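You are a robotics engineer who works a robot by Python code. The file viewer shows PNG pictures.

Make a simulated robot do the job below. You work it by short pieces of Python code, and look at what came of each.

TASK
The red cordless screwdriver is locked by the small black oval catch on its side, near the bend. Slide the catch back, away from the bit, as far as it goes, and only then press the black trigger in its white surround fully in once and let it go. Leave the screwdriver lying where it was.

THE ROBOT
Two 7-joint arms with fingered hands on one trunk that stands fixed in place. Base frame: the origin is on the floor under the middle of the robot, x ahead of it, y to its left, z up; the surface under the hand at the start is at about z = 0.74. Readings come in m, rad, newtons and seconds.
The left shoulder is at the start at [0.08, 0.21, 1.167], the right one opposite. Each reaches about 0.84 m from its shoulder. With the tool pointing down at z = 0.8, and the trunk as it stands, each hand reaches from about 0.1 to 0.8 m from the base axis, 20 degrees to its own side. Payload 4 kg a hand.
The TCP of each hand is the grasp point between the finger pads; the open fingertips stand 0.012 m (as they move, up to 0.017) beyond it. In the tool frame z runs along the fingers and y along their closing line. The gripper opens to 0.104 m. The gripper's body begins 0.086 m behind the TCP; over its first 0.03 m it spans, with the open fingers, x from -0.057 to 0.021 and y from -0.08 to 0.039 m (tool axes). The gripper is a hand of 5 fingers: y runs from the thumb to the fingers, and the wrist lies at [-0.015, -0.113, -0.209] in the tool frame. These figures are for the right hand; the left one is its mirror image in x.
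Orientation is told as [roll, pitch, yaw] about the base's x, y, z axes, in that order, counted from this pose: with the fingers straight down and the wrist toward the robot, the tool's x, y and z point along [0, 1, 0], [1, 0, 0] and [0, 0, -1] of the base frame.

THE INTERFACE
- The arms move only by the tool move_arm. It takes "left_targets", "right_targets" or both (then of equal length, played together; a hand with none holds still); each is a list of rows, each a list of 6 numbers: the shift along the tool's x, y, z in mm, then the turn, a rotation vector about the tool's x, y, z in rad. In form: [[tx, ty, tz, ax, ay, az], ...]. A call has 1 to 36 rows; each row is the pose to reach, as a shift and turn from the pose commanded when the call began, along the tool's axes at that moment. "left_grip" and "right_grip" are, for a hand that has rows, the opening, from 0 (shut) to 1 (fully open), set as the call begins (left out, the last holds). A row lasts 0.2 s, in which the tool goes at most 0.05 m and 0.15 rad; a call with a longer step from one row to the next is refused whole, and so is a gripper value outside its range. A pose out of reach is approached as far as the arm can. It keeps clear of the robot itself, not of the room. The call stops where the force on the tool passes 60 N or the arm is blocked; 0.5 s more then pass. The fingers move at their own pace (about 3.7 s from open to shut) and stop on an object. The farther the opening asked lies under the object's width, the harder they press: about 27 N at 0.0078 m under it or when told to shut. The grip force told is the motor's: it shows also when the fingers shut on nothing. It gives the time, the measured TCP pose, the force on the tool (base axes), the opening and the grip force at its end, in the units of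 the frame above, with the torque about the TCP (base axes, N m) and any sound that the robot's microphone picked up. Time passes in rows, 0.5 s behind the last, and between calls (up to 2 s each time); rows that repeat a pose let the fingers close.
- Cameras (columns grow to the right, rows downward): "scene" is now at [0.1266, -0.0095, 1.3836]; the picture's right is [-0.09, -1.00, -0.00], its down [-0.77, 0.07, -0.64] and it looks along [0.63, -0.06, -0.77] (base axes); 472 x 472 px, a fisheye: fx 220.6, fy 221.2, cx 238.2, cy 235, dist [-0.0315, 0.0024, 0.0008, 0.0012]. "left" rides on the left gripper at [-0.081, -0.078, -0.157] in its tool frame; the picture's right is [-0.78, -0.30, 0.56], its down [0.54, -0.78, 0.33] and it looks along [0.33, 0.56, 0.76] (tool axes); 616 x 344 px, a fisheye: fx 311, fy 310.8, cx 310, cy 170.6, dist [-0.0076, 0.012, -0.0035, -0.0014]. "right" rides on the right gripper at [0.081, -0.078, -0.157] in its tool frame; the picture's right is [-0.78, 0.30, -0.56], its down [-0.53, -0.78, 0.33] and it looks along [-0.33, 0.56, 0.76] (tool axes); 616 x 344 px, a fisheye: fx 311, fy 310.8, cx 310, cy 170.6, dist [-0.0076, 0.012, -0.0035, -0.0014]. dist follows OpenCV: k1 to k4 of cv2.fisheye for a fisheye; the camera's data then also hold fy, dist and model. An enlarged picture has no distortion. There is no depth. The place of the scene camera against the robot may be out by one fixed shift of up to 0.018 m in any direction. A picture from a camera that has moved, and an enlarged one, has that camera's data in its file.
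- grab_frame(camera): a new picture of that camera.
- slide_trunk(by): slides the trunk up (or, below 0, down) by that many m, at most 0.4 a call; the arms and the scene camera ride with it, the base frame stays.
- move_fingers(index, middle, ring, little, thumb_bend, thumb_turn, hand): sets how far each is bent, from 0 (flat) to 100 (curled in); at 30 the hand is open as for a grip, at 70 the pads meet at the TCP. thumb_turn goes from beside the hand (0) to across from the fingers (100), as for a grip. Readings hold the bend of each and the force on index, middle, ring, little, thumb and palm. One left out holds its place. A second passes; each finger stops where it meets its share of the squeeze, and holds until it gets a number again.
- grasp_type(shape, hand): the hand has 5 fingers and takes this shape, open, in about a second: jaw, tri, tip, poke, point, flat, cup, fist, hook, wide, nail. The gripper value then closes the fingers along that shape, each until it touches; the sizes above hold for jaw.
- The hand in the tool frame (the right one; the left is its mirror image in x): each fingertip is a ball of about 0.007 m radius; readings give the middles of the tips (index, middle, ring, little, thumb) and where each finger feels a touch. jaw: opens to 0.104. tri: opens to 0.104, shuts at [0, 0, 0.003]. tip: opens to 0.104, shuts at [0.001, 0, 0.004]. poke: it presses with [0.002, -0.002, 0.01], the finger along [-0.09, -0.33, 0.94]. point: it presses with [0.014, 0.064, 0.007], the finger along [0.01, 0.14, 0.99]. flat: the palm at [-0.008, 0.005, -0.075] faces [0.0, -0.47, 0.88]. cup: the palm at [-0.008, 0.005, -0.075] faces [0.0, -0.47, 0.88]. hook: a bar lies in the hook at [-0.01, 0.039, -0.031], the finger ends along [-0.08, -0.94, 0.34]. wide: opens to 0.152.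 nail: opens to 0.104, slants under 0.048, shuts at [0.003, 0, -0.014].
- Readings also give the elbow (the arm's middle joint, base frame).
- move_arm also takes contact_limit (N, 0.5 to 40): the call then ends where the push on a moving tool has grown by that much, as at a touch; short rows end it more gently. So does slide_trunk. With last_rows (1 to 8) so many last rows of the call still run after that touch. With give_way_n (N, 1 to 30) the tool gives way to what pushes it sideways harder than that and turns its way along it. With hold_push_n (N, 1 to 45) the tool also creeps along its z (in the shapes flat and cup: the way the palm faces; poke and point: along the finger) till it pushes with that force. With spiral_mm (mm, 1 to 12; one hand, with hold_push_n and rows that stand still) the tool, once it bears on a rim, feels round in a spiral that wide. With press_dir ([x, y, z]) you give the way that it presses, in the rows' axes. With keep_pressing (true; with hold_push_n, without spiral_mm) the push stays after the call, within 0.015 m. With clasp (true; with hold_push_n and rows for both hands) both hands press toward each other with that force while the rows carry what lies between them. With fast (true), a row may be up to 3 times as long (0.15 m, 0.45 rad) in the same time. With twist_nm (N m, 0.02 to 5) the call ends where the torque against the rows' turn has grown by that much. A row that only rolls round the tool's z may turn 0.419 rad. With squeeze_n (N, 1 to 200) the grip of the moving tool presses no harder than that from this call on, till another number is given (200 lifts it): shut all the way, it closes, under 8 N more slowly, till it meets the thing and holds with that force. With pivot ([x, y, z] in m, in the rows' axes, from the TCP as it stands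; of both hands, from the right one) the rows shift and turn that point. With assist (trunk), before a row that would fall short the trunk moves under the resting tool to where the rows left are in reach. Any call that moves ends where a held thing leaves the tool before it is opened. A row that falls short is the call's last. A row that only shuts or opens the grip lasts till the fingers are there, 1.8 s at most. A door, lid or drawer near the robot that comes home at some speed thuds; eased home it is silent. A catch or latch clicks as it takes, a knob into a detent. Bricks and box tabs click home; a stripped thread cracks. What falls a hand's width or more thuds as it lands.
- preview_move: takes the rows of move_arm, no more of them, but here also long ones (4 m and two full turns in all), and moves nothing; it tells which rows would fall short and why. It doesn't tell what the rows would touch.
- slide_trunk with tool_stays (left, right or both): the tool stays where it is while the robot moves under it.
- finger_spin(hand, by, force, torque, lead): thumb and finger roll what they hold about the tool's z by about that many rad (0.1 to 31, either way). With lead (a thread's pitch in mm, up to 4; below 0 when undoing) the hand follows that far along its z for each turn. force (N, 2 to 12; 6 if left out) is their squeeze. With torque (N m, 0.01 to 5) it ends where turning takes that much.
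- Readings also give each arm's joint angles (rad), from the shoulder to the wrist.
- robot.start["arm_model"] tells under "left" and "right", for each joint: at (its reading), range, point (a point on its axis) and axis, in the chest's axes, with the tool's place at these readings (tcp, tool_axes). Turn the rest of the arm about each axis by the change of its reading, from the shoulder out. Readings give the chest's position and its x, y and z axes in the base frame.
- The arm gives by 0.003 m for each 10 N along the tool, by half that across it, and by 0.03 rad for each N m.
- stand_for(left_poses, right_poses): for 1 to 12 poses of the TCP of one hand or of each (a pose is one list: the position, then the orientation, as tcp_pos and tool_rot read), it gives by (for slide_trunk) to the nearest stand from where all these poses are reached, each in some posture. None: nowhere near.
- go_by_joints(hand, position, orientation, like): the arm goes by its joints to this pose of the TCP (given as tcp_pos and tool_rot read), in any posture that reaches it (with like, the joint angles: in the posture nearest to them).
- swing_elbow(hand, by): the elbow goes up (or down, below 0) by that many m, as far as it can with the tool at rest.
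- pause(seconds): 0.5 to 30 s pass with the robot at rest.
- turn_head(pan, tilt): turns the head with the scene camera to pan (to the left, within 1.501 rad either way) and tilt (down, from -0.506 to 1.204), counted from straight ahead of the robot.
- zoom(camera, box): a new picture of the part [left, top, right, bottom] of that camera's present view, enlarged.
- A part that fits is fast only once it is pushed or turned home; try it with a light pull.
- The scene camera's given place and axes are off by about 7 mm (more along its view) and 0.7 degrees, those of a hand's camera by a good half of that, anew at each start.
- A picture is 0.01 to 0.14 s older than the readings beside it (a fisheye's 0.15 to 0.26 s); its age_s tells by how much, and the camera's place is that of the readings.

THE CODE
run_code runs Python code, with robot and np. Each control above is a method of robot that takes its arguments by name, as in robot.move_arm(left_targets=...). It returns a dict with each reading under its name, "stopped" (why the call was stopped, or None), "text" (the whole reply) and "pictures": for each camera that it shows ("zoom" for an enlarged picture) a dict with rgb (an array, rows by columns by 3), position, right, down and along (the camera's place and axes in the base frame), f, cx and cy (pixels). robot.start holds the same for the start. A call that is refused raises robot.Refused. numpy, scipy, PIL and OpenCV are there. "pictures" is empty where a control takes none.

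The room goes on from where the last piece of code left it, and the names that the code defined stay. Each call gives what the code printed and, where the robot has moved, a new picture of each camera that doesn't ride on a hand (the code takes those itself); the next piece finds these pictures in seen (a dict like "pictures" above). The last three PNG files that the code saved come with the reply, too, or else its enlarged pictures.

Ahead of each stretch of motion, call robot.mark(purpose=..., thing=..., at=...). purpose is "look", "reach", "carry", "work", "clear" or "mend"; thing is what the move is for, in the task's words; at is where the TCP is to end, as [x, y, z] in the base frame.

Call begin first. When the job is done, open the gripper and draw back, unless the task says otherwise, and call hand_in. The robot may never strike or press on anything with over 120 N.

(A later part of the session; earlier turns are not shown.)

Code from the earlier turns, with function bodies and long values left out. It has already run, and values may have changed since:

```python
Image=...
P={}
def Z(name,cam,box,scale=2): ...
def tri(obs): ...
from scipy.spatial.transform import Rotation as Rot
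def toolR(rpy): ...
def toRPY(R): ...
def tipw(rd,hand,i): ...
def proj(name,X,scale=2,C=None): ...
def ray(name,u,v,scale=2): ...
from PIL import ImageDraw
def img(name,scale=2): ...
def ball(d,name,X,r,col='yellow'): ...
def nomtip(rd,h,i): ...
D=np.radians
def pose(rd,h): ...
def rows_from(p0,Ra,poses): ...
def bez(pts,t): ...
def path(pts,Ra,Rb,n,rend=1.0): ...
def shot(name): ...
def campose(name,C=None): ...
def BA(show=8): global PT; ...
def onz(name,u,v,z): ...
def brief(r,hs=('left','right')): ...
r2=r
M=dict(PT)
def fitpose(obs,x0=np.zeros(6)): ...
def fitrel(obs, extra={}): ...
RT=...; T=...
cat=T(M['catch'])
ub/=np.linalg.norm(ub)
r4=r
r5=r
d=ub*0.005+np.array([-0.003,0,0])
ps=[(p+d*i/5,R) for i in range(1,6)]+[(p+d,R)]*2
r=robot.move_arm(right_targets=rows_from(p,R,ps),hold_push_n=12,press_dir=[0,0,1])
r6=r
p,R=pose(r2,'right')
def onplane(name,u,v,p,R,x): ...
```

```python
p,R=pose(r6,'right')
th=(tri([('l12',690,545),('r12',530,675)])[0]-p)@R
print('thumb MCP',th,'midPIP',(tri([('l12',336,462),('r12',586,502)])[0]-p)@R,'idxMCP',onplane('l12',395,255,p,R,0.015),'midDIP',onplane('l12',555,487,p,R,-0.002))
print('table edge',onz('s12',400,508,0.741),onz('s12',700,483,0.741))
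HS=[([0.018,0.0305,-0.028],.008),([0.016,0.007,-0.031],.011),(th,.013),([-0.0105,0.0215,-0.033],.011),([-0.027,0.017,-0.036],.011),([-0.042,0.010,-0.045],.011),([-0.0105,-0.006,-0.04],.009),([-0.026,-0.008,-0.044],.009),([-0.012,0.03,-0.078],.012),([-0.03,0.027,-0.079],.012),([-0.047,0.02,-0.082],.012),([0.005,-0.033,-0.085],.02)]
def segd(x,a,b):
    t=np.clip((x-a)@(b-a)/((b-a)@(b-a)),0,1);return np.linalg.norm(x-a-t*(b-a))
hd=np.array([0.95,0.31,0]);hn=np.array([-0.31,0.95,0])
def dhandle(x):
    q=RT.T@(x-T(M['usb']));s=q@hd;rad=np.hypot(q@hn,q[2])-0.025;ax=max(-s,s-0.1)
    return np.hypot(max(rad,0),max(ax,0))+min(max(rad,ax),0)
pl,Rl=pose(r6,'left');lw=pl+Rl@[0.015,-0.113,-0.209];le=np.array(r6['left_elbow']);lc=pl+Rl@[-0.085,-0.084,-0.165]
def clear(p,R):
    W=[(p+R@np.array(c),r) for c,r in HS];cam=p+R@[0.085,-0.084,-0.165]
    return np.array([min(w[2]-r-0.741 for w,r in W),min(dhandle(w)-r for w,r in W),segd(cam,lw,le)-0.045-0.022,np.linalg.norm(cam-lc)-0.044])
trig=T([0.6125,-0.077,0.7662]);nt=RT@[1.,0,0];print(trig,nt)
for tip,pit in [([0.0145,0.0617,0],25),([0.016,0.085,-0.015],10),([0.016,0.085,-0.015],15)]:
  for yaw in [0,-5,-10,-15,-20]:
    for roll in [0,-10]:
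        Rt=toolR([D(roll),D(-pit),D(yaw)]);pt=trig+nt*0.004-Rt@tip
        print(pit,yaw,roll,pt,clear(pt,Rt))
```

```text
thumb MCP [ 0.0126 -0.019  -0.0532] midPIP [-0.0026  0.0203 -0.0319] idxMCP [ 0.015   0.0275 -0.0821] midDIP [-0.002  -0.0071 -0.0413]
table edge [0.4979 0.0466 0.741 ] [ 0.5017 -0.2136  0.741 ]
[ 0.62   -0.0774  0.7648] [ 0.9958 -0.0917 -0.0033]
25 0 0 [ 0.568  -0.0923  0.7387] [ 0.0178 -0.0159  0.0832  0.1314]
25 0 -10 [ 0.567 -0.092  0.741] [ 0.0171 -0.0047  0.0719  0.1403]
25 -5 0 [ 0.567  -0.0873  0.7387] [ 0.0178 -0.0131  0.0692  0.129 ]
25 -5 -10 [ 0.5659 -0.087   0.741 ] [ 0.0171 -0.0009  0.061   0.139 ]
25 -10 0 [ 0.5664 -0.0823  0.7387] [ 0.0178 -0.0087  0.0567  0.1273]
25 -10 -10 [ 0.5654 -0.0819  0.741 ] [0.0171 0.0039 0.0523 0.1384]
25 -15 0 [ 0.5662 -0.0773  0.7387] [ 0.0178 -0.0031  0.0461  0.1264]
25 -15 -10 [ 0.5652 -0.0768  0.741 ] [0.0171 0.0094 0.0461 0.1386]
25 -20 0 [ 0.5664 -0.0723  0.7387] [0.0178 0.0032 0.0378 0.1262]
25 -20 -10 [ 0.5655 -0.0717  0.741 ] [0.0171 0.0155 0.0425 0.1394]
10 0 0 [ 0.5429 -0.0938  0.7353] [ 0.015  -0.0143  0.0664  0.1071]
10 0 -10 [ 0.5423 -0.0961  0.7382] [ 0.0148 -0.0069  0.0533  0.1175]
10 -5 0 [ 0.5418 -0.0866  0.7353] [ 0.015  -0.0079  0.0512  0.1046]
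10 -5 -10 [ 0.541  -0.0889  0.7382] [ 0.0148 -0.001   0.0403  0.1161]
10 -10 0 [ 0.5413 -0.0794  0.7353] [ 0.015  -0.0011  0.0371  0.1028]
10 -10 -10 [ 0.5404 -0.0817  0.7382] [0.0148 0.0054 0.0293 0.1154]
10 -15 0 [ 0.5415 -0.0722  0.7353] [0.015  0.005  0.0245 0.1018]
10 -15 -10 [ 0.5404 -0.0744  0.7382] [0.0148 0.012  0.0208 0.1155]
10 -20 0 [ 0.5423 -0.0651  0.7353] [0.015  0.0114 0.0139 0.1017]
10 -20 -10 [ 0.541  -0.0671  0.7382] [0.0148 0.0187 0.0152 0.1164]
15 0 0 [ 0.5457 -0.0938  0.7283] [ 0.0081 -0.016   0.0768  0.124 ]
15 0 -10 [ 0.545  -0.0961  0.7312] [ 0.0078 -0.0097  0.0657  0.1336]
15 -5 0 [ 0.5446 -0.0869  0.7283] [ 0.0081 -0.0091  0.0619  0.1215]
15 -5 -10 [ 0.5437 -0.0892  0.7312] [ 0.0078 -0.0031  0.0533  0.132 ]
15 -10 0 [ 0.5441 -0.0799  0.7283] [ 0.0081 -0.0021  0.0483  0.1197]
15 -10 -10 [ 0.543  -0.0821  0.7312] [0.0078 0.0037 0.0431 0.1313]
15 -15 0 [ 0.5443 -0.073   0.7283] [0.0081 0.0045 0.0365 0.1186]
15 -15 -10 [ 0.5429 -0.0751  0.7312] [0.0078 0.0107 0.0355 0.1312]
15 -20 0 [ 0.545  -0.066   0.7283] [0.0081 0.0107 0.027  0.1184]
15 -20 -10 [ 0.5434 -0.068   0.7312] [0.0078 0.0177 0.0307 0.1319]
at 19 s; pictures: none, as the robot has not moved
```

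```python
tipP=np.array([0.0142,0.0620,-0.0003])
for pit,yaw,roll in [(30,-15,-15),(32,-15,-15),(32,-12,-18),(35,-15,-15)]:
    Rt=toolR([D(roll),D(-pit),D(yaw)]);pt=trig+nt*0.004-Rt@tipP;fd=Rt@[0.01,0.14,0.99]
    print(pit,yaw,roll,pt,clear(pt,Rt),'alpha',np.degrees(np.arctan2(fd@nt,-fd[2])),'wrist',pt+Rt@[-0.015,-0.113,-0.209])
Rt=toolR([D(-15),D(-32),D(-14)])
p,R=pose(r6,'right');t0=p+R@tipP
pre=trig-nt*0.015
# commanded pose lies about 9 mm under and 8 mm behind the measured one while pressing
TP=[(t0+np.array([0.0,0.003,0.006]),R),(t0+np.array([0,0.005,0.018]),R)]
TP+=path([TP[-1][0],t0+[-0.01,0.01,0.05],pre+[-0.012,0,0.075],pre+[-0.012,0.0,0.03],pre+[0,0.006,0.014]],R,Rt,14,rend=0.85)
PS=[(t-Q@tipP,Q) for t,Q in TP]
for (t,_),(a,Q) in zip(TP,PS): print(t,clear(a+[0,-0.008,-0.008],Q))
print(robot.preview_move(right_targets=rows_from(p,R,PS))['text'])
print(robot.preview_move(right_targets=[[0,0,0,0,0,0]])['text'],[tipw(r6,'right',i) for i in range(5)])
```

```text
30 -15 -15 [ 0.5669 -0.0768  0.7367] [0.0106 0.013  0.0677 0.1614] alpha 36.015876808377534 wrist [0.3832 0.0135 0.8584]
32 -15 -15 [ 0.5679 -0.077   0.7348] [0.0084 0.0121 0.0743 0.1671] alpha 38.05580407571282 wrist [0.3802 0.0143 0.8494]
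32 -12 -18 [ 0.5676 -0.0797  0.7354] [0.0079 0.0119 0.0797 0.1712] alpha 38.71188600904848 wrist [0.3789 0.0119 0.848 ]
35 -15 -15 [ 0.5695 -0.0774  0.732 ] [0.0052 0.011  0.0845 0.1757] alpha 41.12418696312026 wrist [0.3763 0.0153 0.8357]
[ 0.6532 -0.1099  0.7954] [0.0643 0.017  0.1462 0.0749]
[ 0.6532 -0.1079  0.8074] [0.0763 0.0286 0.1444 0.0731]
[ 0.6526 -0.1076  0.8093] [0.0776 0.0297 0.1416 0.0721]
[ 0.6504 -0.1064  0.8139] [0.0809 0.0326 0.1334 0.07  ]
[ 0.6457 -0.104   0.8198] [0.0845 0.0364 0.1203 0.0689]
[ 0.6385 -0.1002  0.8251] [0.0867 0.04   0.1027 0.0716]
[ 0.6291 -0.0952  0.8279] [0.0858 0.0429 0.082  0.08  ]
[ 0.6191 -0.0896  0.8272] [0.0809 0.0444 0.061  0.0938]
[ 0.6101 -0.0844  0.8227] [0.072  0.0408 0.044  0.1107]
[ 0.6035 -0.08    0.815 ] [0.06   0.0344 0.0362 0.1282]
[ 0.6    -0.0766  0.8056] [0.0468 0.0288 0.0392 0.1443]
[ 0.5993 -0.0743  0.7962] [0.0344 0.0247 0.0488 0.1574]
[ 0.6006 -0.0726  0.7884] [0.0246 0.0221 0.0589 0.1666]
[ 0.6026 -0.0713  0.7829] [0.0185 0.0202 0.0651 0.171 ]
[ 0.6044 -0.0704  0.7798] [0.0154 0.0191 0.0678 0.1724]
[ 0.605  -0.07    0.7789] [0.0145 0.0188 0.0687 0.1728]
every row is in reach
right fingertips at the last pose, as now bent (base frame): [[0.605, -0.074, 0.772], [0.512, -0.059, 0.787], [0.502, -0.07, 0.794], [0.496, -0.079, 0.8], [0.566, -0.054, 0.774]]
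every row is in reach
right fingertips at the last pose, as now bent (base frame): [[0.654, -0.115, 0.78], [0.598, -0.169, 0.836], [0.602, -0.183, 0.841], [0.607, -0.194, 0.845], [0.62, -0.128, 0.805]] [array([ 0.6564, -0.1101,  0.7911]), array([ 0.599 , -0.1659,  0.8451]), array([ 0.6035, -0.1803,  0.8493]), array([ 0.6084, -0.1922,  0.8533]), array([ 0.6225, -0.1237,  0.816 ])]
at 19 s; pictures: scene
```

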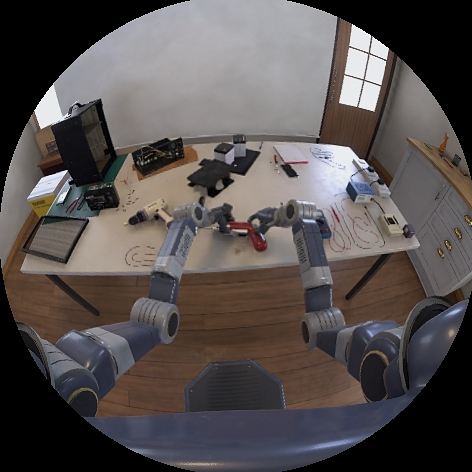

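```python
import re,ast
def getcmd(h,rd):
    def f(row):
        t=robot.preview_move(**{h+'_targets':[row]})['text'];assert 'every row is in reach' in t,t
        return np.array(ast.literal_eval(re.search(h+r' fingertips.*?: (\[\[.*\]\])',t).group(1)))
    a=f([0]*6);ey=-(f([0,-60,0,0,0,0])-a).mean(0);ez=-(f([0,0,-60,0,0,0])-a).mean(0)
    Q=Rot.align_vectors([ey,ez],[[0,0.06,0],[0,0,0.06]])[0].as_matrix()
    return (a-np.array(rd[h+'_fingertips'])@Q.T).mean(0),Q
pc,Rc=getcmd('right',r6);print(pc,toRPY(Rc))
t0=pc+Rc@tipP;pre=trig-nt*0.0135
TP=[(t0+np.array([0.0,0.001,0.010]),Rc),(t0+np.array([0,0.003,0.024]),Rc)]
TP+=path([TP[-1][0],t0+[-0.012,0.01,0.052],pre+[-0.012,0,0.06],pre+[-0.014,0.001,0.012],pre],Rc,Rt,13,rend=0.9)
PS=[(t-Q@tipP,Q) for t,Q in TP]
cl=np.array([clear(a,Q) for a,Q in PS]);print(np.c_[np.array([t for t,_ in TP]),cl])
rows=rows_from(pc,Rc,PS);pv=robot.preview_move(right_targets=rows)['text'];print(pv)
assert cl.min()>0.006 and 'every row' in pv
robot.mark(purpose="reach",thing="the black trigger",at=[float(v) for v in PS[-1][0]])
r=robot.move_arm(right_targets=rows);brief(r);r7=r
Z('l13','left',[310,110,480,280]);Z('r13','right',[260,70,390,200]);Z('s13','scene',[212,205,274,267])
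print(tipw(r,'right',0),pre)
```

```text
[ 0.6006 -0.1565  0.7779] [0.    0.    0.437]
[[ 0.6507 -0.1164  0.7882  0.0669  0.0187  0.1397  0.0684]
 [ 0.6507 -0.1144  0.8022  0.0809  0.0327  0.1383  0.0675]
 [ 0.6499 -0.1139  0.804   0.0822  0.034   0.1354  0.0667]
 [ 0.647  -0.1121  0.8085  0.0851  0.0369  0.1269  0.0653]
 [ 0.6414 -0.1085  0.8136  0.0878  0.0402  0.1129  0.0655]
 [ 0.6332 -0.103   0.8171  0.0879  0.043   0.0939  0.0707]
 [ 0.6233 -0.0962  0.8171  0.0838  0.0448  0.0718  0.0824]
 [ 0.6136 -0.0892  0.8127  0.0749  0.0414  0.0509  0.0998]
 [ 0.6058 -0.0833  0.8045  0.062   0.0347  0.0376  0.1199]
 [ 0.6011 -0.0792  0.794   0.0469  0.028   0.037   0.1395]
 [ 0.5997 -0.077   0.7833  0.0322  0.0237  0.0468  0.1561]
 [ 0.6009 -0.0761  0.7745  0.0204  0.0213  0.0596  0.1682]
 [ 0.6034 -0.076   0.7687  0.0127  0.0199  0.0693  0.1751]
 [ 0.6056 -0.0761  0.7657  0.0093  0.0186  0.0732  0.1768]
 [ 0.6065 -0.0762  0.7649  0.0085  0.0181  0.0741  0.1769]]
every row is in reach
right fingertips at the last pose, as now bent (base frame): [[0.609, -0.076, 0.769], [0.516, -0.062, 0.781], [0.505, -0.073, 0.787], [0.499, -0.083, 0.793], [0.57, -0.056, 0.769]]
t 22.6 stopped None
  left_tcp_pos: [0.6476, -0.0371, 0.7712]
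  left_tool_rot: [-0.44, -0.004, -0.174]
  left_force: [-0.7, -1.6, 4.1]
  left_torque: [-0.04, -0.06, -0.03]
  left_gripper_width: 0.0394
  left_gripper_force: 12.3
  left_bend: [42.0, 44.0, 40.0, 40.0, 72.0, 100.0]
  left_finger forces: [4.8, 7.9, 0.0, 0.0, 13.0, 0.1]
  left_fingertips: [[-0.009, 0.0395, 0.0066], [0.0125, 0.0388, 0.0097], [0.0275, 0.0469, -0.0002], [0.0434, 0.0477, -0.0138], [-0.0014, -0.0143, 0.0049]]
  left_touch: [[-0.0087, 0.035, 0.0061], [0.0118, 0.0334, 0.008], -, -, [-0.0003, -0.0098, 0.0047]]
  right_tcp_pos: [0.5501, -0.0775, 0.7348]
  right_tool_rot: [-0.262, -0.561, -0.244]
  right_force: [0.3, -0.6, -0.1]
  right_torque: [-0.01, 0.01, 0.02]
  right_gripper_width: 0.0001
  right_gripper_force: 0.0
  right_bend: [28.0, 100.0, 100.0, 100.0, 98.0, 87.0]
  right_finger forces: [0.0, 0.1, 0.0, 0.0, 0.0, 0.0]
  right_fingertips: [[0.0143, 0.0627, -0.0002], [-0.0099, -0.0079, -0.0584], [-0.0248, -0.01, -0.0627], [-0.0376, -0.0106, -0.0668], [0.0179, 0.0305, -0.0279]]
l13 3.09 times; it has an f, cx and cy of its own (616, 616, 3) {'position': array([ 0.5697, -0.0315,  0.9476]), 'right': array([-0.4521, -0.8748, -0.1744]), 'down': array([-0.7058,  0.4704, -0.5297]), 'along': array([ 0.5454, -0.1165, -0.83  ]), 'f': 961.5, 'cx': -0.2, 'cy': 215.7, 'age_s': 0.187}
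r13 4.48 times; it has an f, cx and cy of its own (616, 616, 3) {'position': array([0.4464, 0.0735, 0.8031]), 'right': array([-0.286 , -0.5506,  0.7842]), 'down': array([-0.69  , -0.4495, -0.5673]), 'along': array([ 0.6649, -0.7034, -0.2514]), 'f': 1394.1, 'cx': 234.6, 'cy': 480.0, 'age_s': 0.17}
s13 7.50 times; it has an f, cx and cy of its own (472, 472, 3) {'position': array([ 0.126 , -0.0091,  1.3837]), 'right': array([-0.0945, -0.9955,  0.    ]), 'down': array([-0.7672,  0.0729, -0.6372]), 'along': array([ 0.6344, -0.0602, -0.7707]), 'f': 1655.4, 'cx': 198.5, 'cy': 227.8, 'age_s': 0.229}
[ 0.6068 -0.0773  0.7652] [ 0.6065 -0.0762  0.7649]
at 23 s; pictures: scene, l13.png, r13.png, s13.png
```

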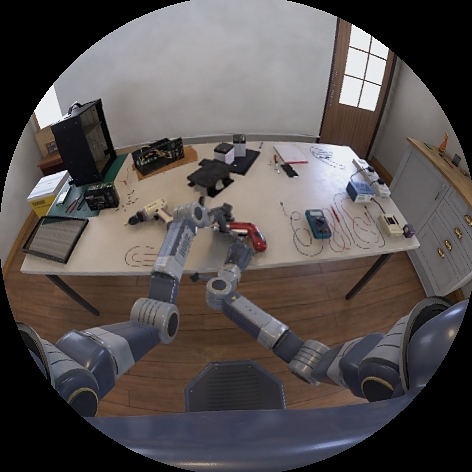

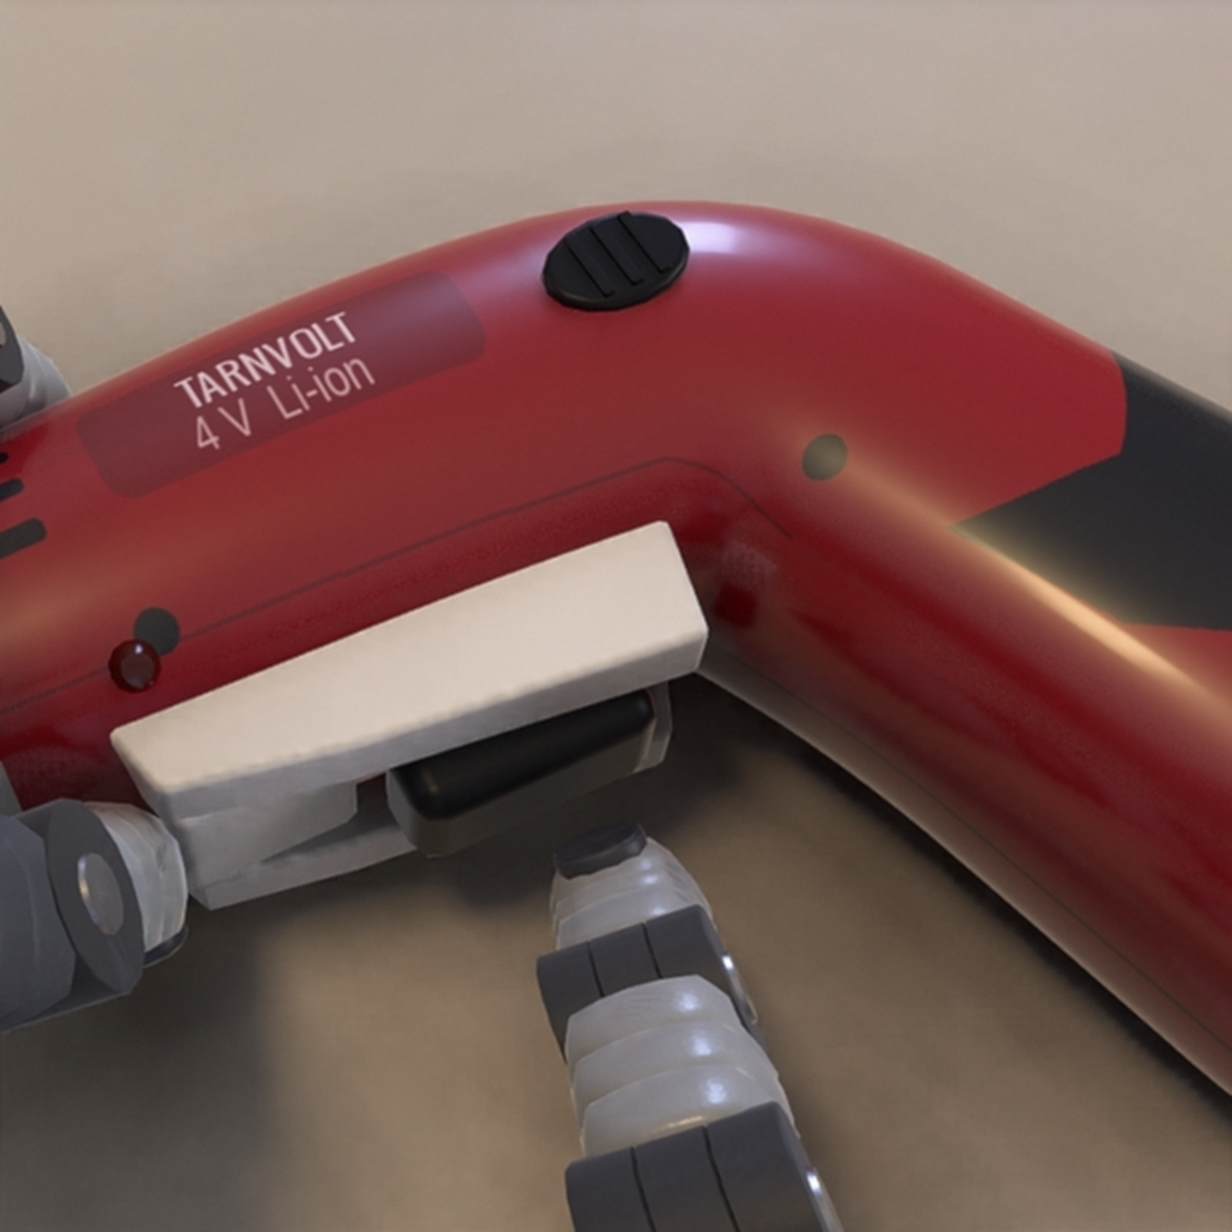

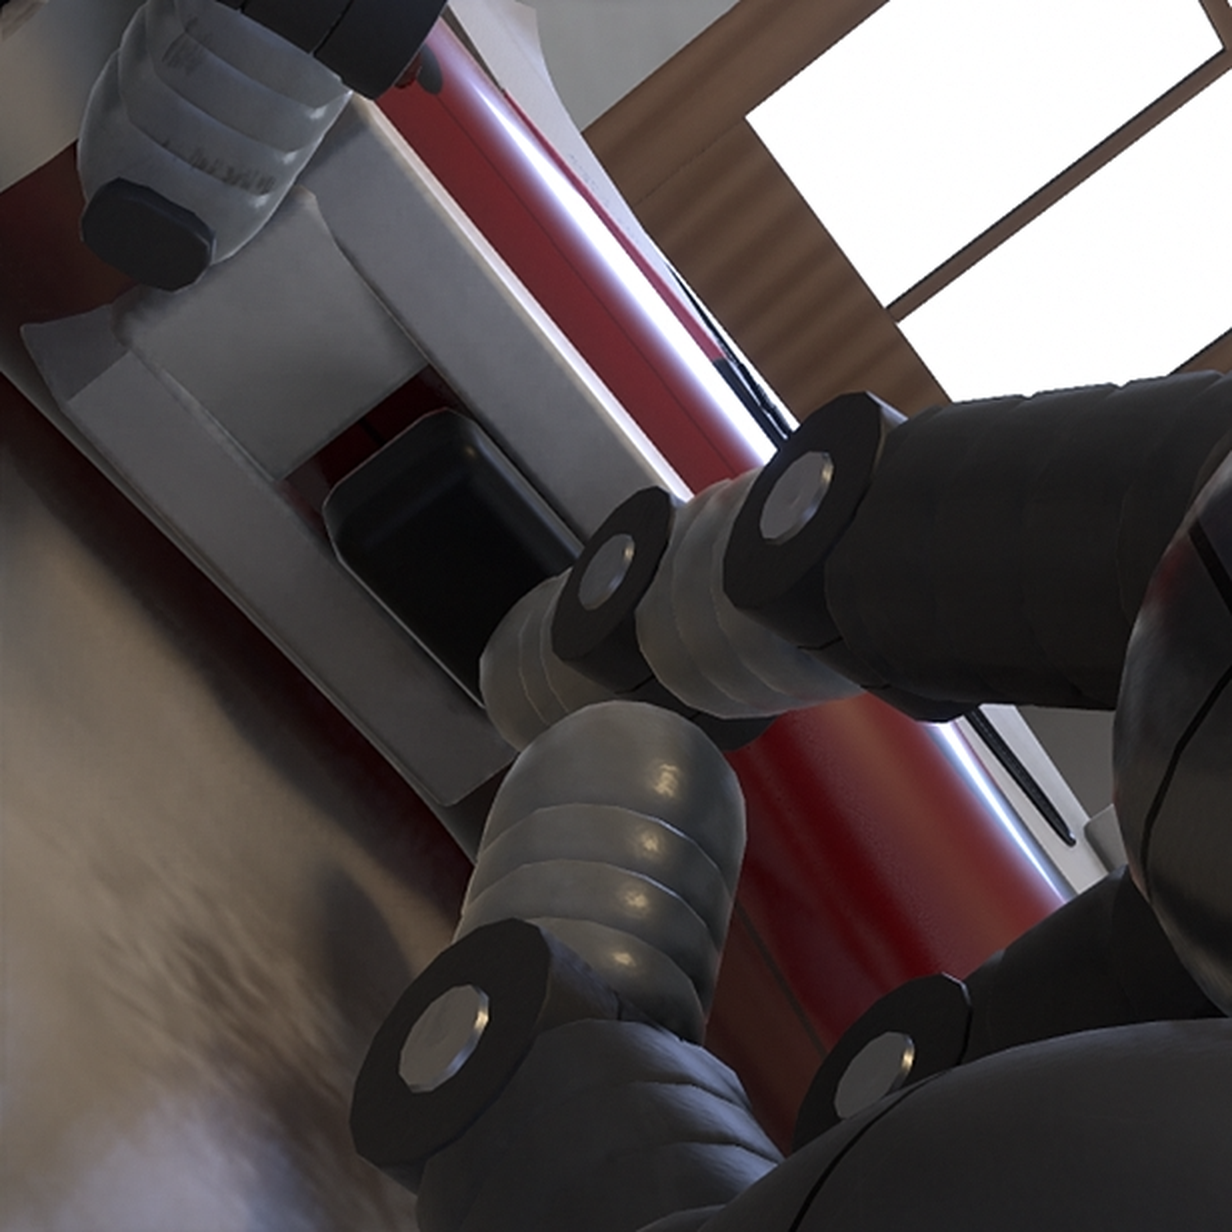

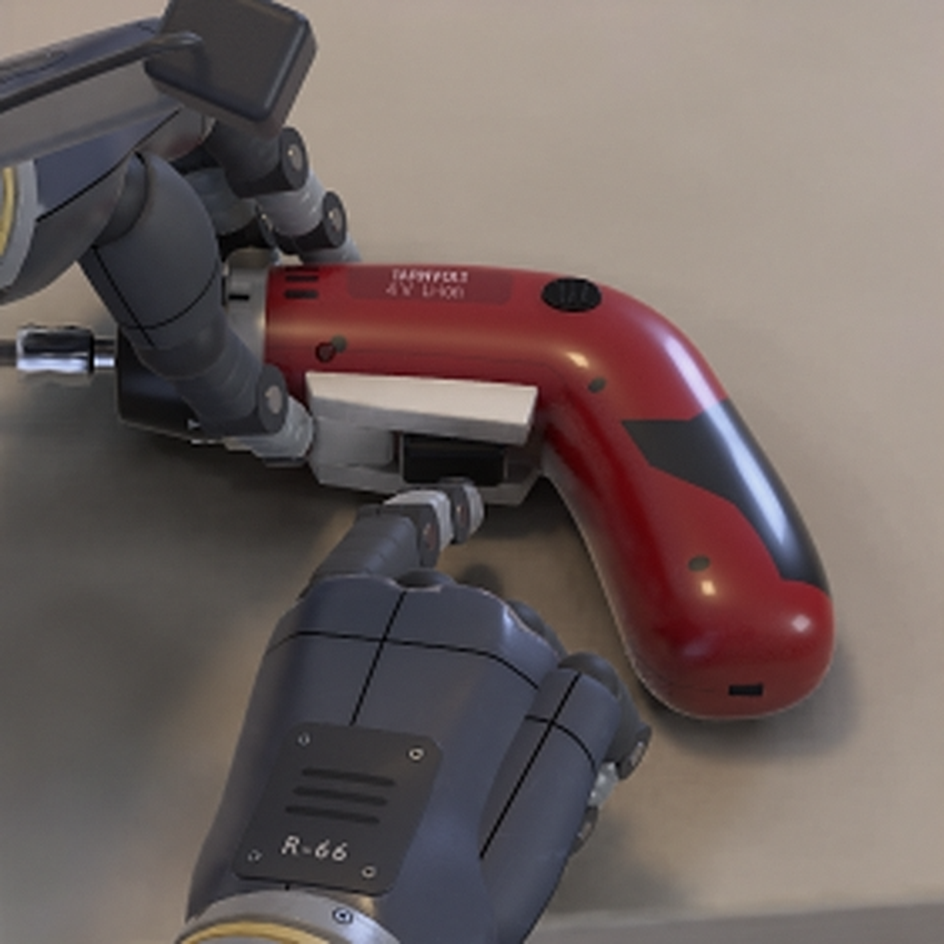

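```python
ob=[('screw1','l13',824,457),('wTR','l13',666,521),('wTRf','l13',708,630),('screw0','l13',156,630),('led','l13',134,665),('wTL','l13',110,733),('wBLf','l13',210,909),
('screw2','s13',699,563),('usb','s13',746,690),('led','s13',325,351),('screw0','s13',338,344),('screw1','s13',596,385),('wTR','s13',537,388),('wBRf','s13',521,506),('wTL','s13',307,374),
('wBRf','r13',447,807),('wBLf','r13',66,411),('screw0','r13',429,72)]
T,RT,E=fitrel(ob,{'catch':[('l13',616,260),('s13',571,294)],'tip':[('l13',626,905),('r13',561,655),('s13',456,510)],'tc':[('l13',432,857),('r13',338,556)],'blk':[('l13',353,818),('r13',280,484)]})
print('catch model0',M['catch'])
def inv(X): return RT.T@(X-T([0,0,0]))
print('tip reading in model',inv(tipw(r7,'right',0)))
out=Image.new('RGB',(1600,800))
for j,(n,box) in enumerate([('r13',(250,300,750,800)),('l13',(330,560,830,1060))]):
    im=img(n);im=Image.fromarray((255*(np.array(im)/255)**0.6).astype('uint8'));d=ImageDraw.Draw(im)
    ball(d,n,tipw(r7,'right',0),0.0055)
    for z in [0.7582,0.7662,0.7743]:
        q=proj(n,np.array([T([0.6186,-0.06,z]),T([0.6148,-0.096,z])]));d.line([tuple(k) for k in q],fill='cyan')
    q=proj(n,np.array([T([0.6125,-0.067,0.7655]),T([0.6125,-0.091,0.7655])]));d.line([tuple(k) for k in q],fill='lime')
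    out.paste(im.crop(box).resize((800,800),Image.LANCZOS),(800*j,0))
out.save('o.png')
```

```text
shift [ 0.0052 -0.0019 -0.002 ] rot deg [-0.1624  0.0931 -6.2489] res [0.6 0.7 1.7 0.8 0.3 0.3 0.9 0.8 0.1 1.9 1.  1.4 0.6 1.  1.  1.6 7.3 6.3
 0.1 0.3 3.7 4.3 2.3 1.2 0.9 0.9 0.7]
catch [ 0.6521 -0.1105  0.7877] in model [ 0.6498 -0.1066  0.7897]
tip [ 0.6048 -0.0774  0.7672] in model [ 0.5992 -0.0788  0.7692]
tc [ 0.6202 -0.0677  0.7569] in model [ 0.6135 -0.0674  0.7589]
blk [ 0.6276 -0.0638  0.756 ] in model [ 0.6205 -0.0628  0.758 ]
catch model0 [ 0.6502 -0.1029  0.7893]
tip reading in model [ 0.6012 -0.0785  0.7671]
at 23 s; pictures: o.png
```

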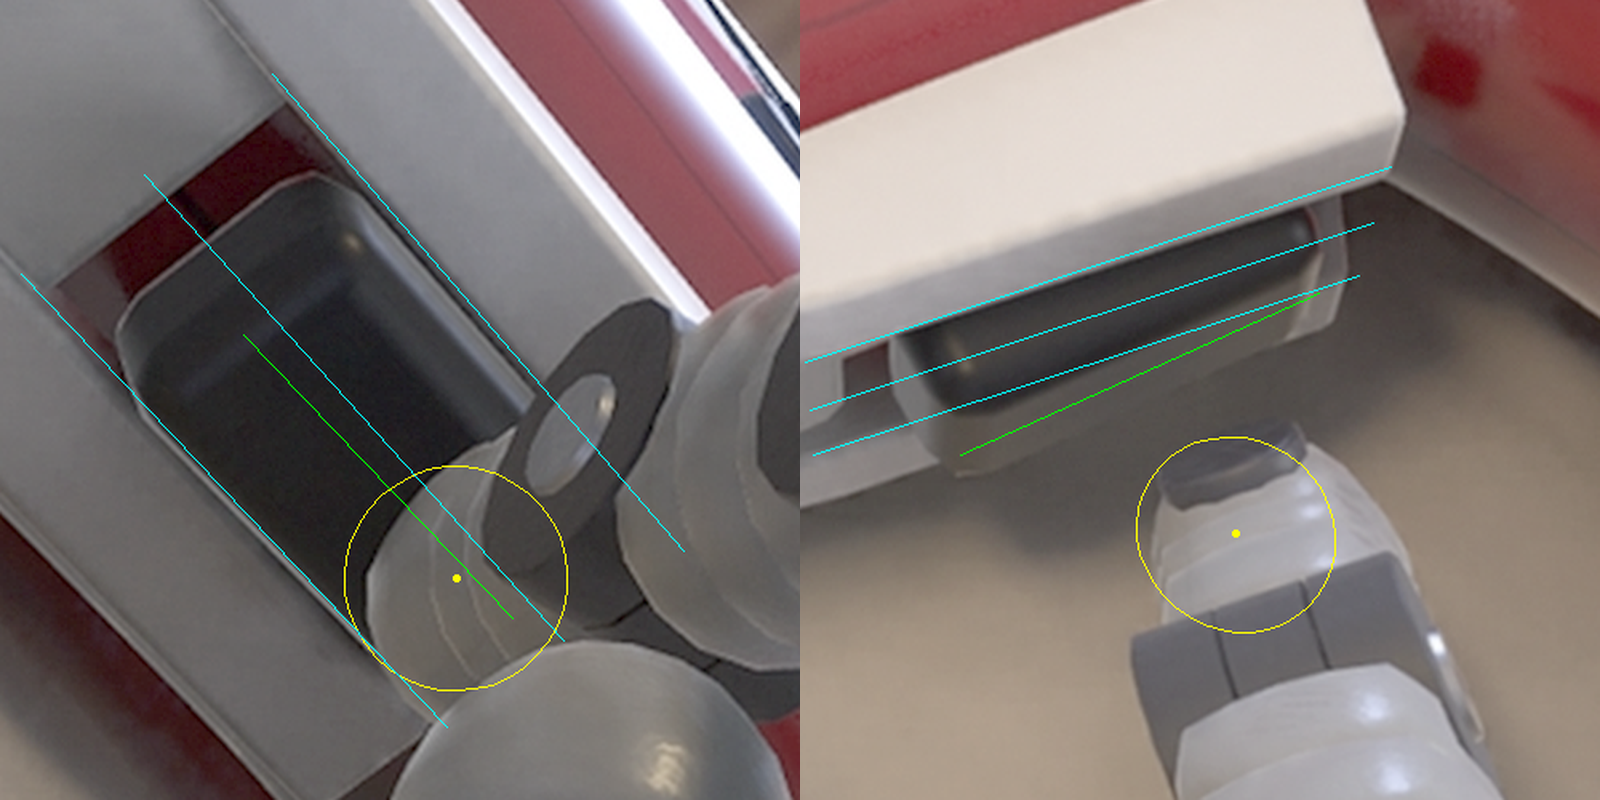

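```python
p,R=pose(r7,'right');t0=tipw(r7,'right',0);nt=RT@[1.,0,0];nt[2]=0
w=[T([0.6030,-0.0765,0.7660]),T([0.6055,-0.0752,0.7653])]+[T([0.6055+0.0015*i,-0.075,0.7653]) for i in range(1,8)]
ps=[(p+t-t0,R) for t in w]
robot.mark(purpose="work",thing="the black trigger",at=[float(v) for v in ps[-1][0]])
r=robot.move_arm(right_targets=rows_from(p,R,ps),contact_limit=12);brief(r);r8=r
Z('l14','left',[310,110,480,280]);Z('r14','right',[260,70,390,200]);Z('s14','scene',[212,205,274,267])
print(inv(tipw(r,'right',0)))
```

```text
t 24.9 stopped None
  left_tcp_pos: [0.6503, -0.037, 0.7721]
  left_tool_rot: [-0.44, -0.007, -0.162]
  left_force: [6.2, -0.8, 0.7]
  left_torque: [-0.03, -0.09, 0.15]
  left_gripper_width: 0.0419
  left_gripper_force: 6.5
  left_bend: [43.0, 45.0, 40.0, 40.0, 69.0, 100.0]
  left_finger forces: [3.7, 5.8, 0.0, 0.0, 3.4, 0.1]
  left_fingertips: [[-0.0076, 0.0393, 0.0062], [0.013, 0.0372, 0.0092], [0.0275, 0.0469, -0.0002], [0.0434, 0.0477, -0.0138], [0.0023, -0.0169, 0.0051]]
  left_touch: [[-0.0087, 0.0346, 0.0061], [0.0124, 0.0319, 0.0088], -, -, [0.0038, -0.0125, 0.005]]
  right_tcp_pos: [0.5644, -0.073, 0.7348]
  right_tool_rot: [-0.265, -0.568, -0.246]
  right_force: [-6.3, 0.1, 1.2]
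  right_torque: [-0.02, -0.26, 0.04]
  right_gripper_width: 0.096
  right_gripper_force: 0.1
  right_bend: [31.0, 100.0, 100.0, 100.0, 98.0, 87.0]
  right_finger forces: [6.4, 0.1, 0.0, 0.0, 0.0, 0.0]
  right_fingertips: [[0.013, 0.0611, 0.0011], [-0.0099, -0.0079, -0.0584], [-0.0248, -0.01, -0.0627], [-0.0376, -0.0106, -0.0668], [0.0179, 0.0305, -0.0279]]
  right_touch: [[0.0185, 0.0661, 0.0056], -, -, -, -]
  heard: click
l14 3.09 times; it has an f, cx and cy of its own (616, 616, 3) {'position': array([ 0.5716, -0.0282,  0.9486]), 'right': array([-0.4455, -0.8776, -0.177 ]), 'down': array([-0.7049,  0.4658, -0.5349]), 'along': array([ 0.5519, -0.1135, -0.8261]), 'f': 961.5, 'cx': -0.2, 'cy': 215.7, 'age_s': 0.17}
r14 4.48 times; it has an f, cx and cy of its own (616, 616, 3) {'position': array([0.4619, 0.0759, 0.801 ]), 'right': array([-0.2913, -0.5501,  0.7826]), 'down': array([-0.688 , -0.448 , -0.5709]), 'along': array([ 0.6647, -0.7047, -0.248 ]), 'f': 1394.1, 'cx': 234.6, 'cy': 480.0, 'age_s': 0.197}
s14 7.50 times; it has an f, cx and cy of its own (472, 472, 3) {'position': array([ 0.1262, -0.0087,  1.3837]), 'right': array([-0.0945, -0.9955,  0.0003]), 'down': array([-0.7673,  0.0726, -0.6371]), 'along': array([ 0.6343, -0.0604, -0.7708]), 'f': 1655.4, 'cx': 198.5, 'cy': 227.8, 'age_s': 0.238}
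[ 0.6137 -0.074   0.7659]
at 26 s; pictures: scene, l14.png, r14.png, s14.png
```

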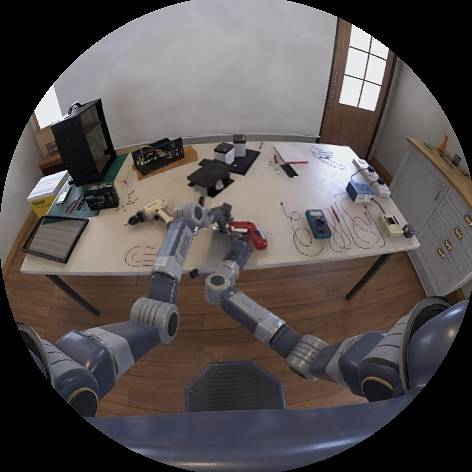

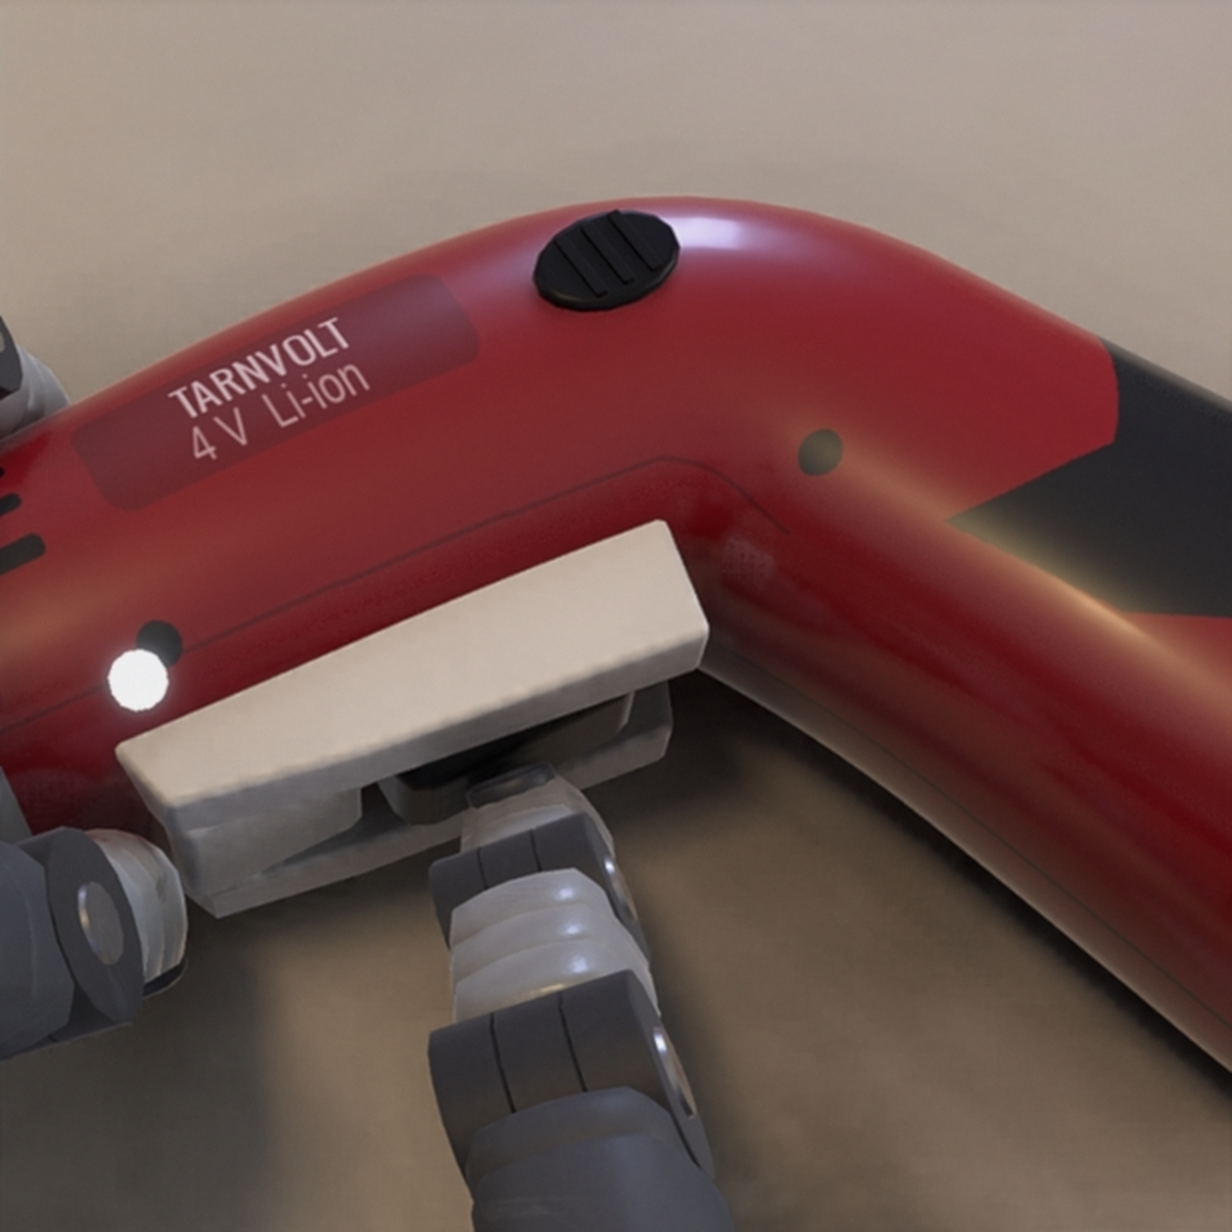

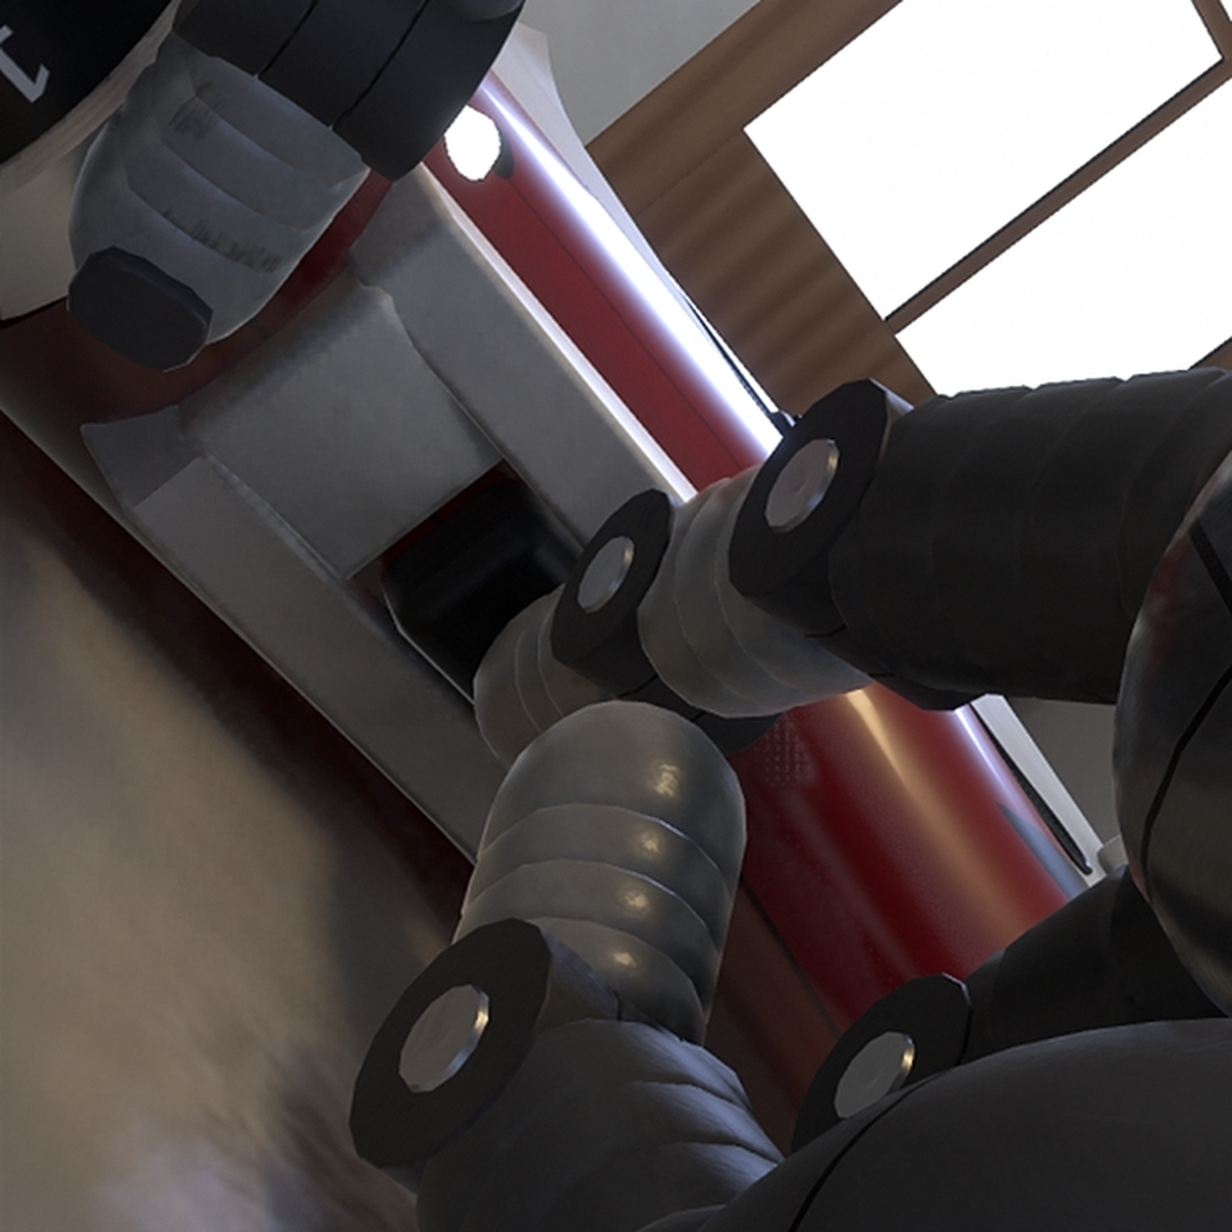

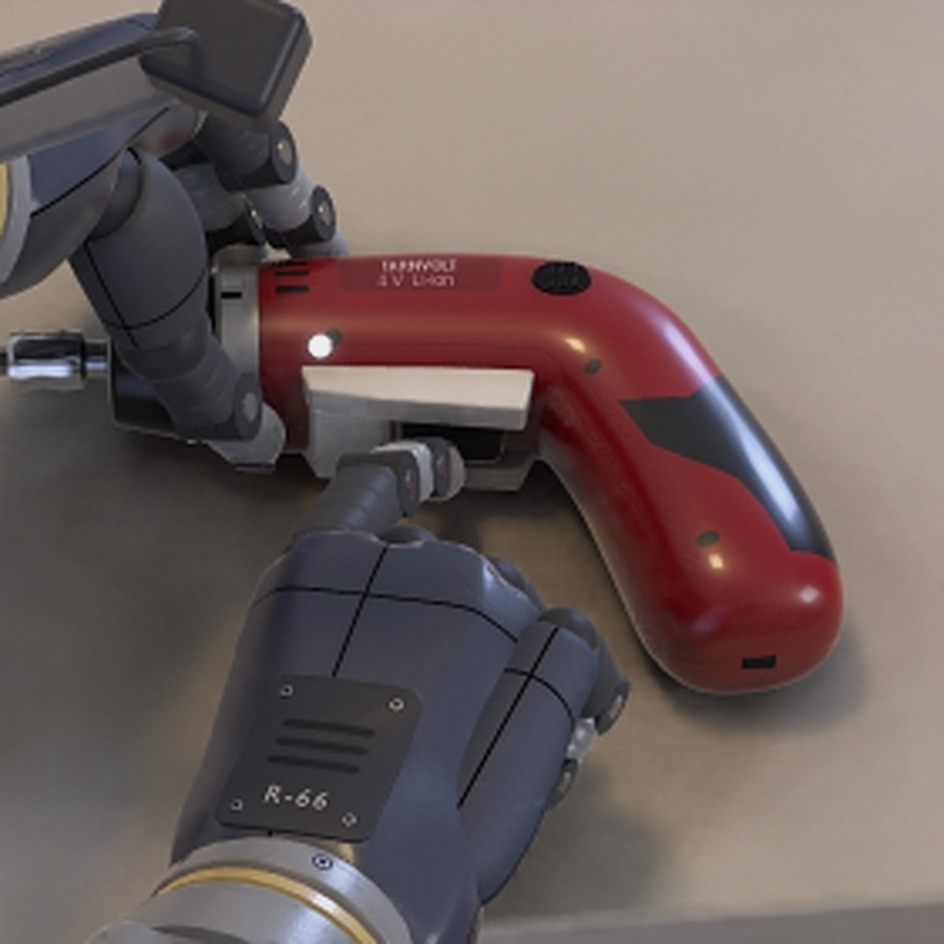

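```python
ob=[('screw1','l14',821,452),('wTR','l14',662,519),('wTRf','l14',709,628),('screw0','l14',159,643),('led','l14',138,680),('wTL','l14',115,749),('wBLf','l14',218,918),
('screw2','s14',708,539),('usb','s14',759,662),('led','s14',320,346),('screw1','s14',592,367),('wTR','s14',533,372),('wBRf','s14',520,490),('wTL','s14',303,367),('wBLf','r14',128,513),('led','r14',472,143)]
T2,RT2,E2=fitrel(ob,{'catch':[('l14',606,260),('s14',561,278)],'tc':[('l14',422,824),('r14',401,632)],'blk':[('l14',358,822),('r14',345,583)]})
Z('l15a','left',[350,185,420,245],1)
p,R=pose(r8,'right');nt=RT2@[1.,0,0];nt[2]=0
ps=[(p+nt*0.0013*i,R) for i in range(1,4)]
robot.mark(purpose="work",thing="the black trigger",at=[float(v) for v in ps[-1][0]])
r=robot.move_arm(right_targets=rows_from(p,R,ps));brief(r);r9=r
Z('l15','left',[310,110,480,280]);Z('r15','right',[260,70,390,200]);Z('l15b','left',[350,185,420,245],1)
out=Image.new('RGB',(1232,616))
for j,n in enumerate(['l15a','l15b']): out.paste(Image.fromarray((255*(P[n]['rgb']/255)**0.6).astype('uint8')),(616*j,0))
img('l15').save('l15.png');img('r15').save('r15.png');out.save('o.png')
```

```text
shift [ 0.009   0.0006 -0.0008] rot deg [-0.7403 -0.4675 -3.8708] res [ 4.8  0.4  0.7  2.5  0.4  1.3  2.3  4.3  4.6  1.6  1.8  0.7  0.9  1.1
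 13.4  3.1  0.3  0.8  1.4  1.   0.9  0.6]
catch [ 0.6559 -0.1065  0.7904] in model [ 0.649  -0.1063  0.7907]
tc [ 0.6277 -0.0666  0.7571] in model [ 0.6178 -0.0679  0.7582]
blk [ 0.6312 -0.0618  0.756 ] in model [ 0.621  -0.0628  0.7571]
l15a 7.39 times; it has an f, cx and cy of its own (616, 616, 3) {'position': array([ 0.5702, -0.0285,  0.9482]), 'right': array([-0.445 , -0.878 , -0.1763]), 'down': array([-0.708 ,  0.4654, -0.5312]), 'along': array([ 0.5485, -0.1115, -0.8287]), 'f': 2297.9, 'cx': -274.3, 'cy': -39.2, 'age_s': 0.179}
t 29.4 stopped None
  left_tcp_pos: [0.6493, -0.0361, 0.771]
  left_tool_rot: [-0.438, -0.005, -0.163]
  left_force: [4.1, 0.8, 1.5]
  left_torque: [0.01, -0.05, 0.17]
  left_gripper_width: 0.0424
  left_gripper_force: 14.4
  left_bend: [40.0, 43.0, 40.0, 40.0, 74.0, 100.0]
  left_finger forces: [7.3, 9.0, 0.1, 0.0, 12.0, 0.1]
  left_fingertips: [[-0.0084, 0.0432, 0.0063], [0.0128, 0.0397, 0.009], [0.0275, 0.0469, -0.0002], [0.0434, 0.0477, -0.0138], [0.0029, -0.0135, 0.0056]]
  left_touch: [[-0.0091, 0.0388, 0.0047], [0.0124, 0.0353, 0.0083], -, -, [0.0037, -0.0075, 0.005]]
  right_tcp_pos: [0.5681, -0.0746, 0.7321]
  right_tool_rot: [-0.264, -0.567, -0.25]
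  right_force: [-6.0, -0.5, 0.5]
  right_torque: [0.01, -0.21, -0.02]
  right_gripper_width: 0.096
  right_gripper_force: 0.0
  right_bend: [29.0, 100.0, 100.0, 100.0, 98.0, 87.0]
  right_finger forces: [6.1, 0.1, 0.1, 0.0, 0.0, 0.1]
  right_fingertips: [[0.0136, 0.062, 0.0002], [-0.0099, -0.0079, -0.0584], [-0.0248, -0.01, -0.0627], [-0.0376, -0.0106, -0.0668], [0.0179, 0.0305, -0.0279]]
  right_touch: [[0.0176, 0.0673, 0.0053], -, -, -, -]
l15 3.09 times; it has an f, cx and cy of its own (616, 616, 3) {'position': array([ 0.5704, -0.0285,  0.9481]), 'right': array([-0.444 , -0.8785, -0.1765]), 'down': array([-0.7081,  0.4647, -0.5317]), 'along': array([ 0.5491, -0.1111, -0.8283]), 'f': 961.5, 'cx': -0.2, 'cy': 215.7, 'age_s': 0.173}
r15 4.48 times; it has an f, cx and cy of its own (616, 616, 3) {'position': array([0.4655, 0.075 , 0.8017]), 'right': array([-0.2905, -0.5496,  0.7834]), 'down': array([-0.6895, -0.4474, -0.5695]), 'along': array([ 0.6635, -0.7055, -0.249 ]), 'f': 1394.1, 'cx': 234.6, 'cy': 480.0, 'age_s': 0.201}
l15b 7.39 times; it has an f, cx and cy of its own (616, 616, 3) {'position': array([ 0.5704, -0.0286,  0.948 ]), 'right': array([-0.4435, -0.8787, -0.1766]), 'down': array([-0.7082,  0.4643, -0.5319]), 'along': array([ 0.5494, -0.1108, -0.8282]), 'f': 2297.9, 'cx': -274.3, 'cy': -39.2, 'age_s': 0.189}
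at 31 s; pictures: scene, l15.png, r15.png, o.png
```

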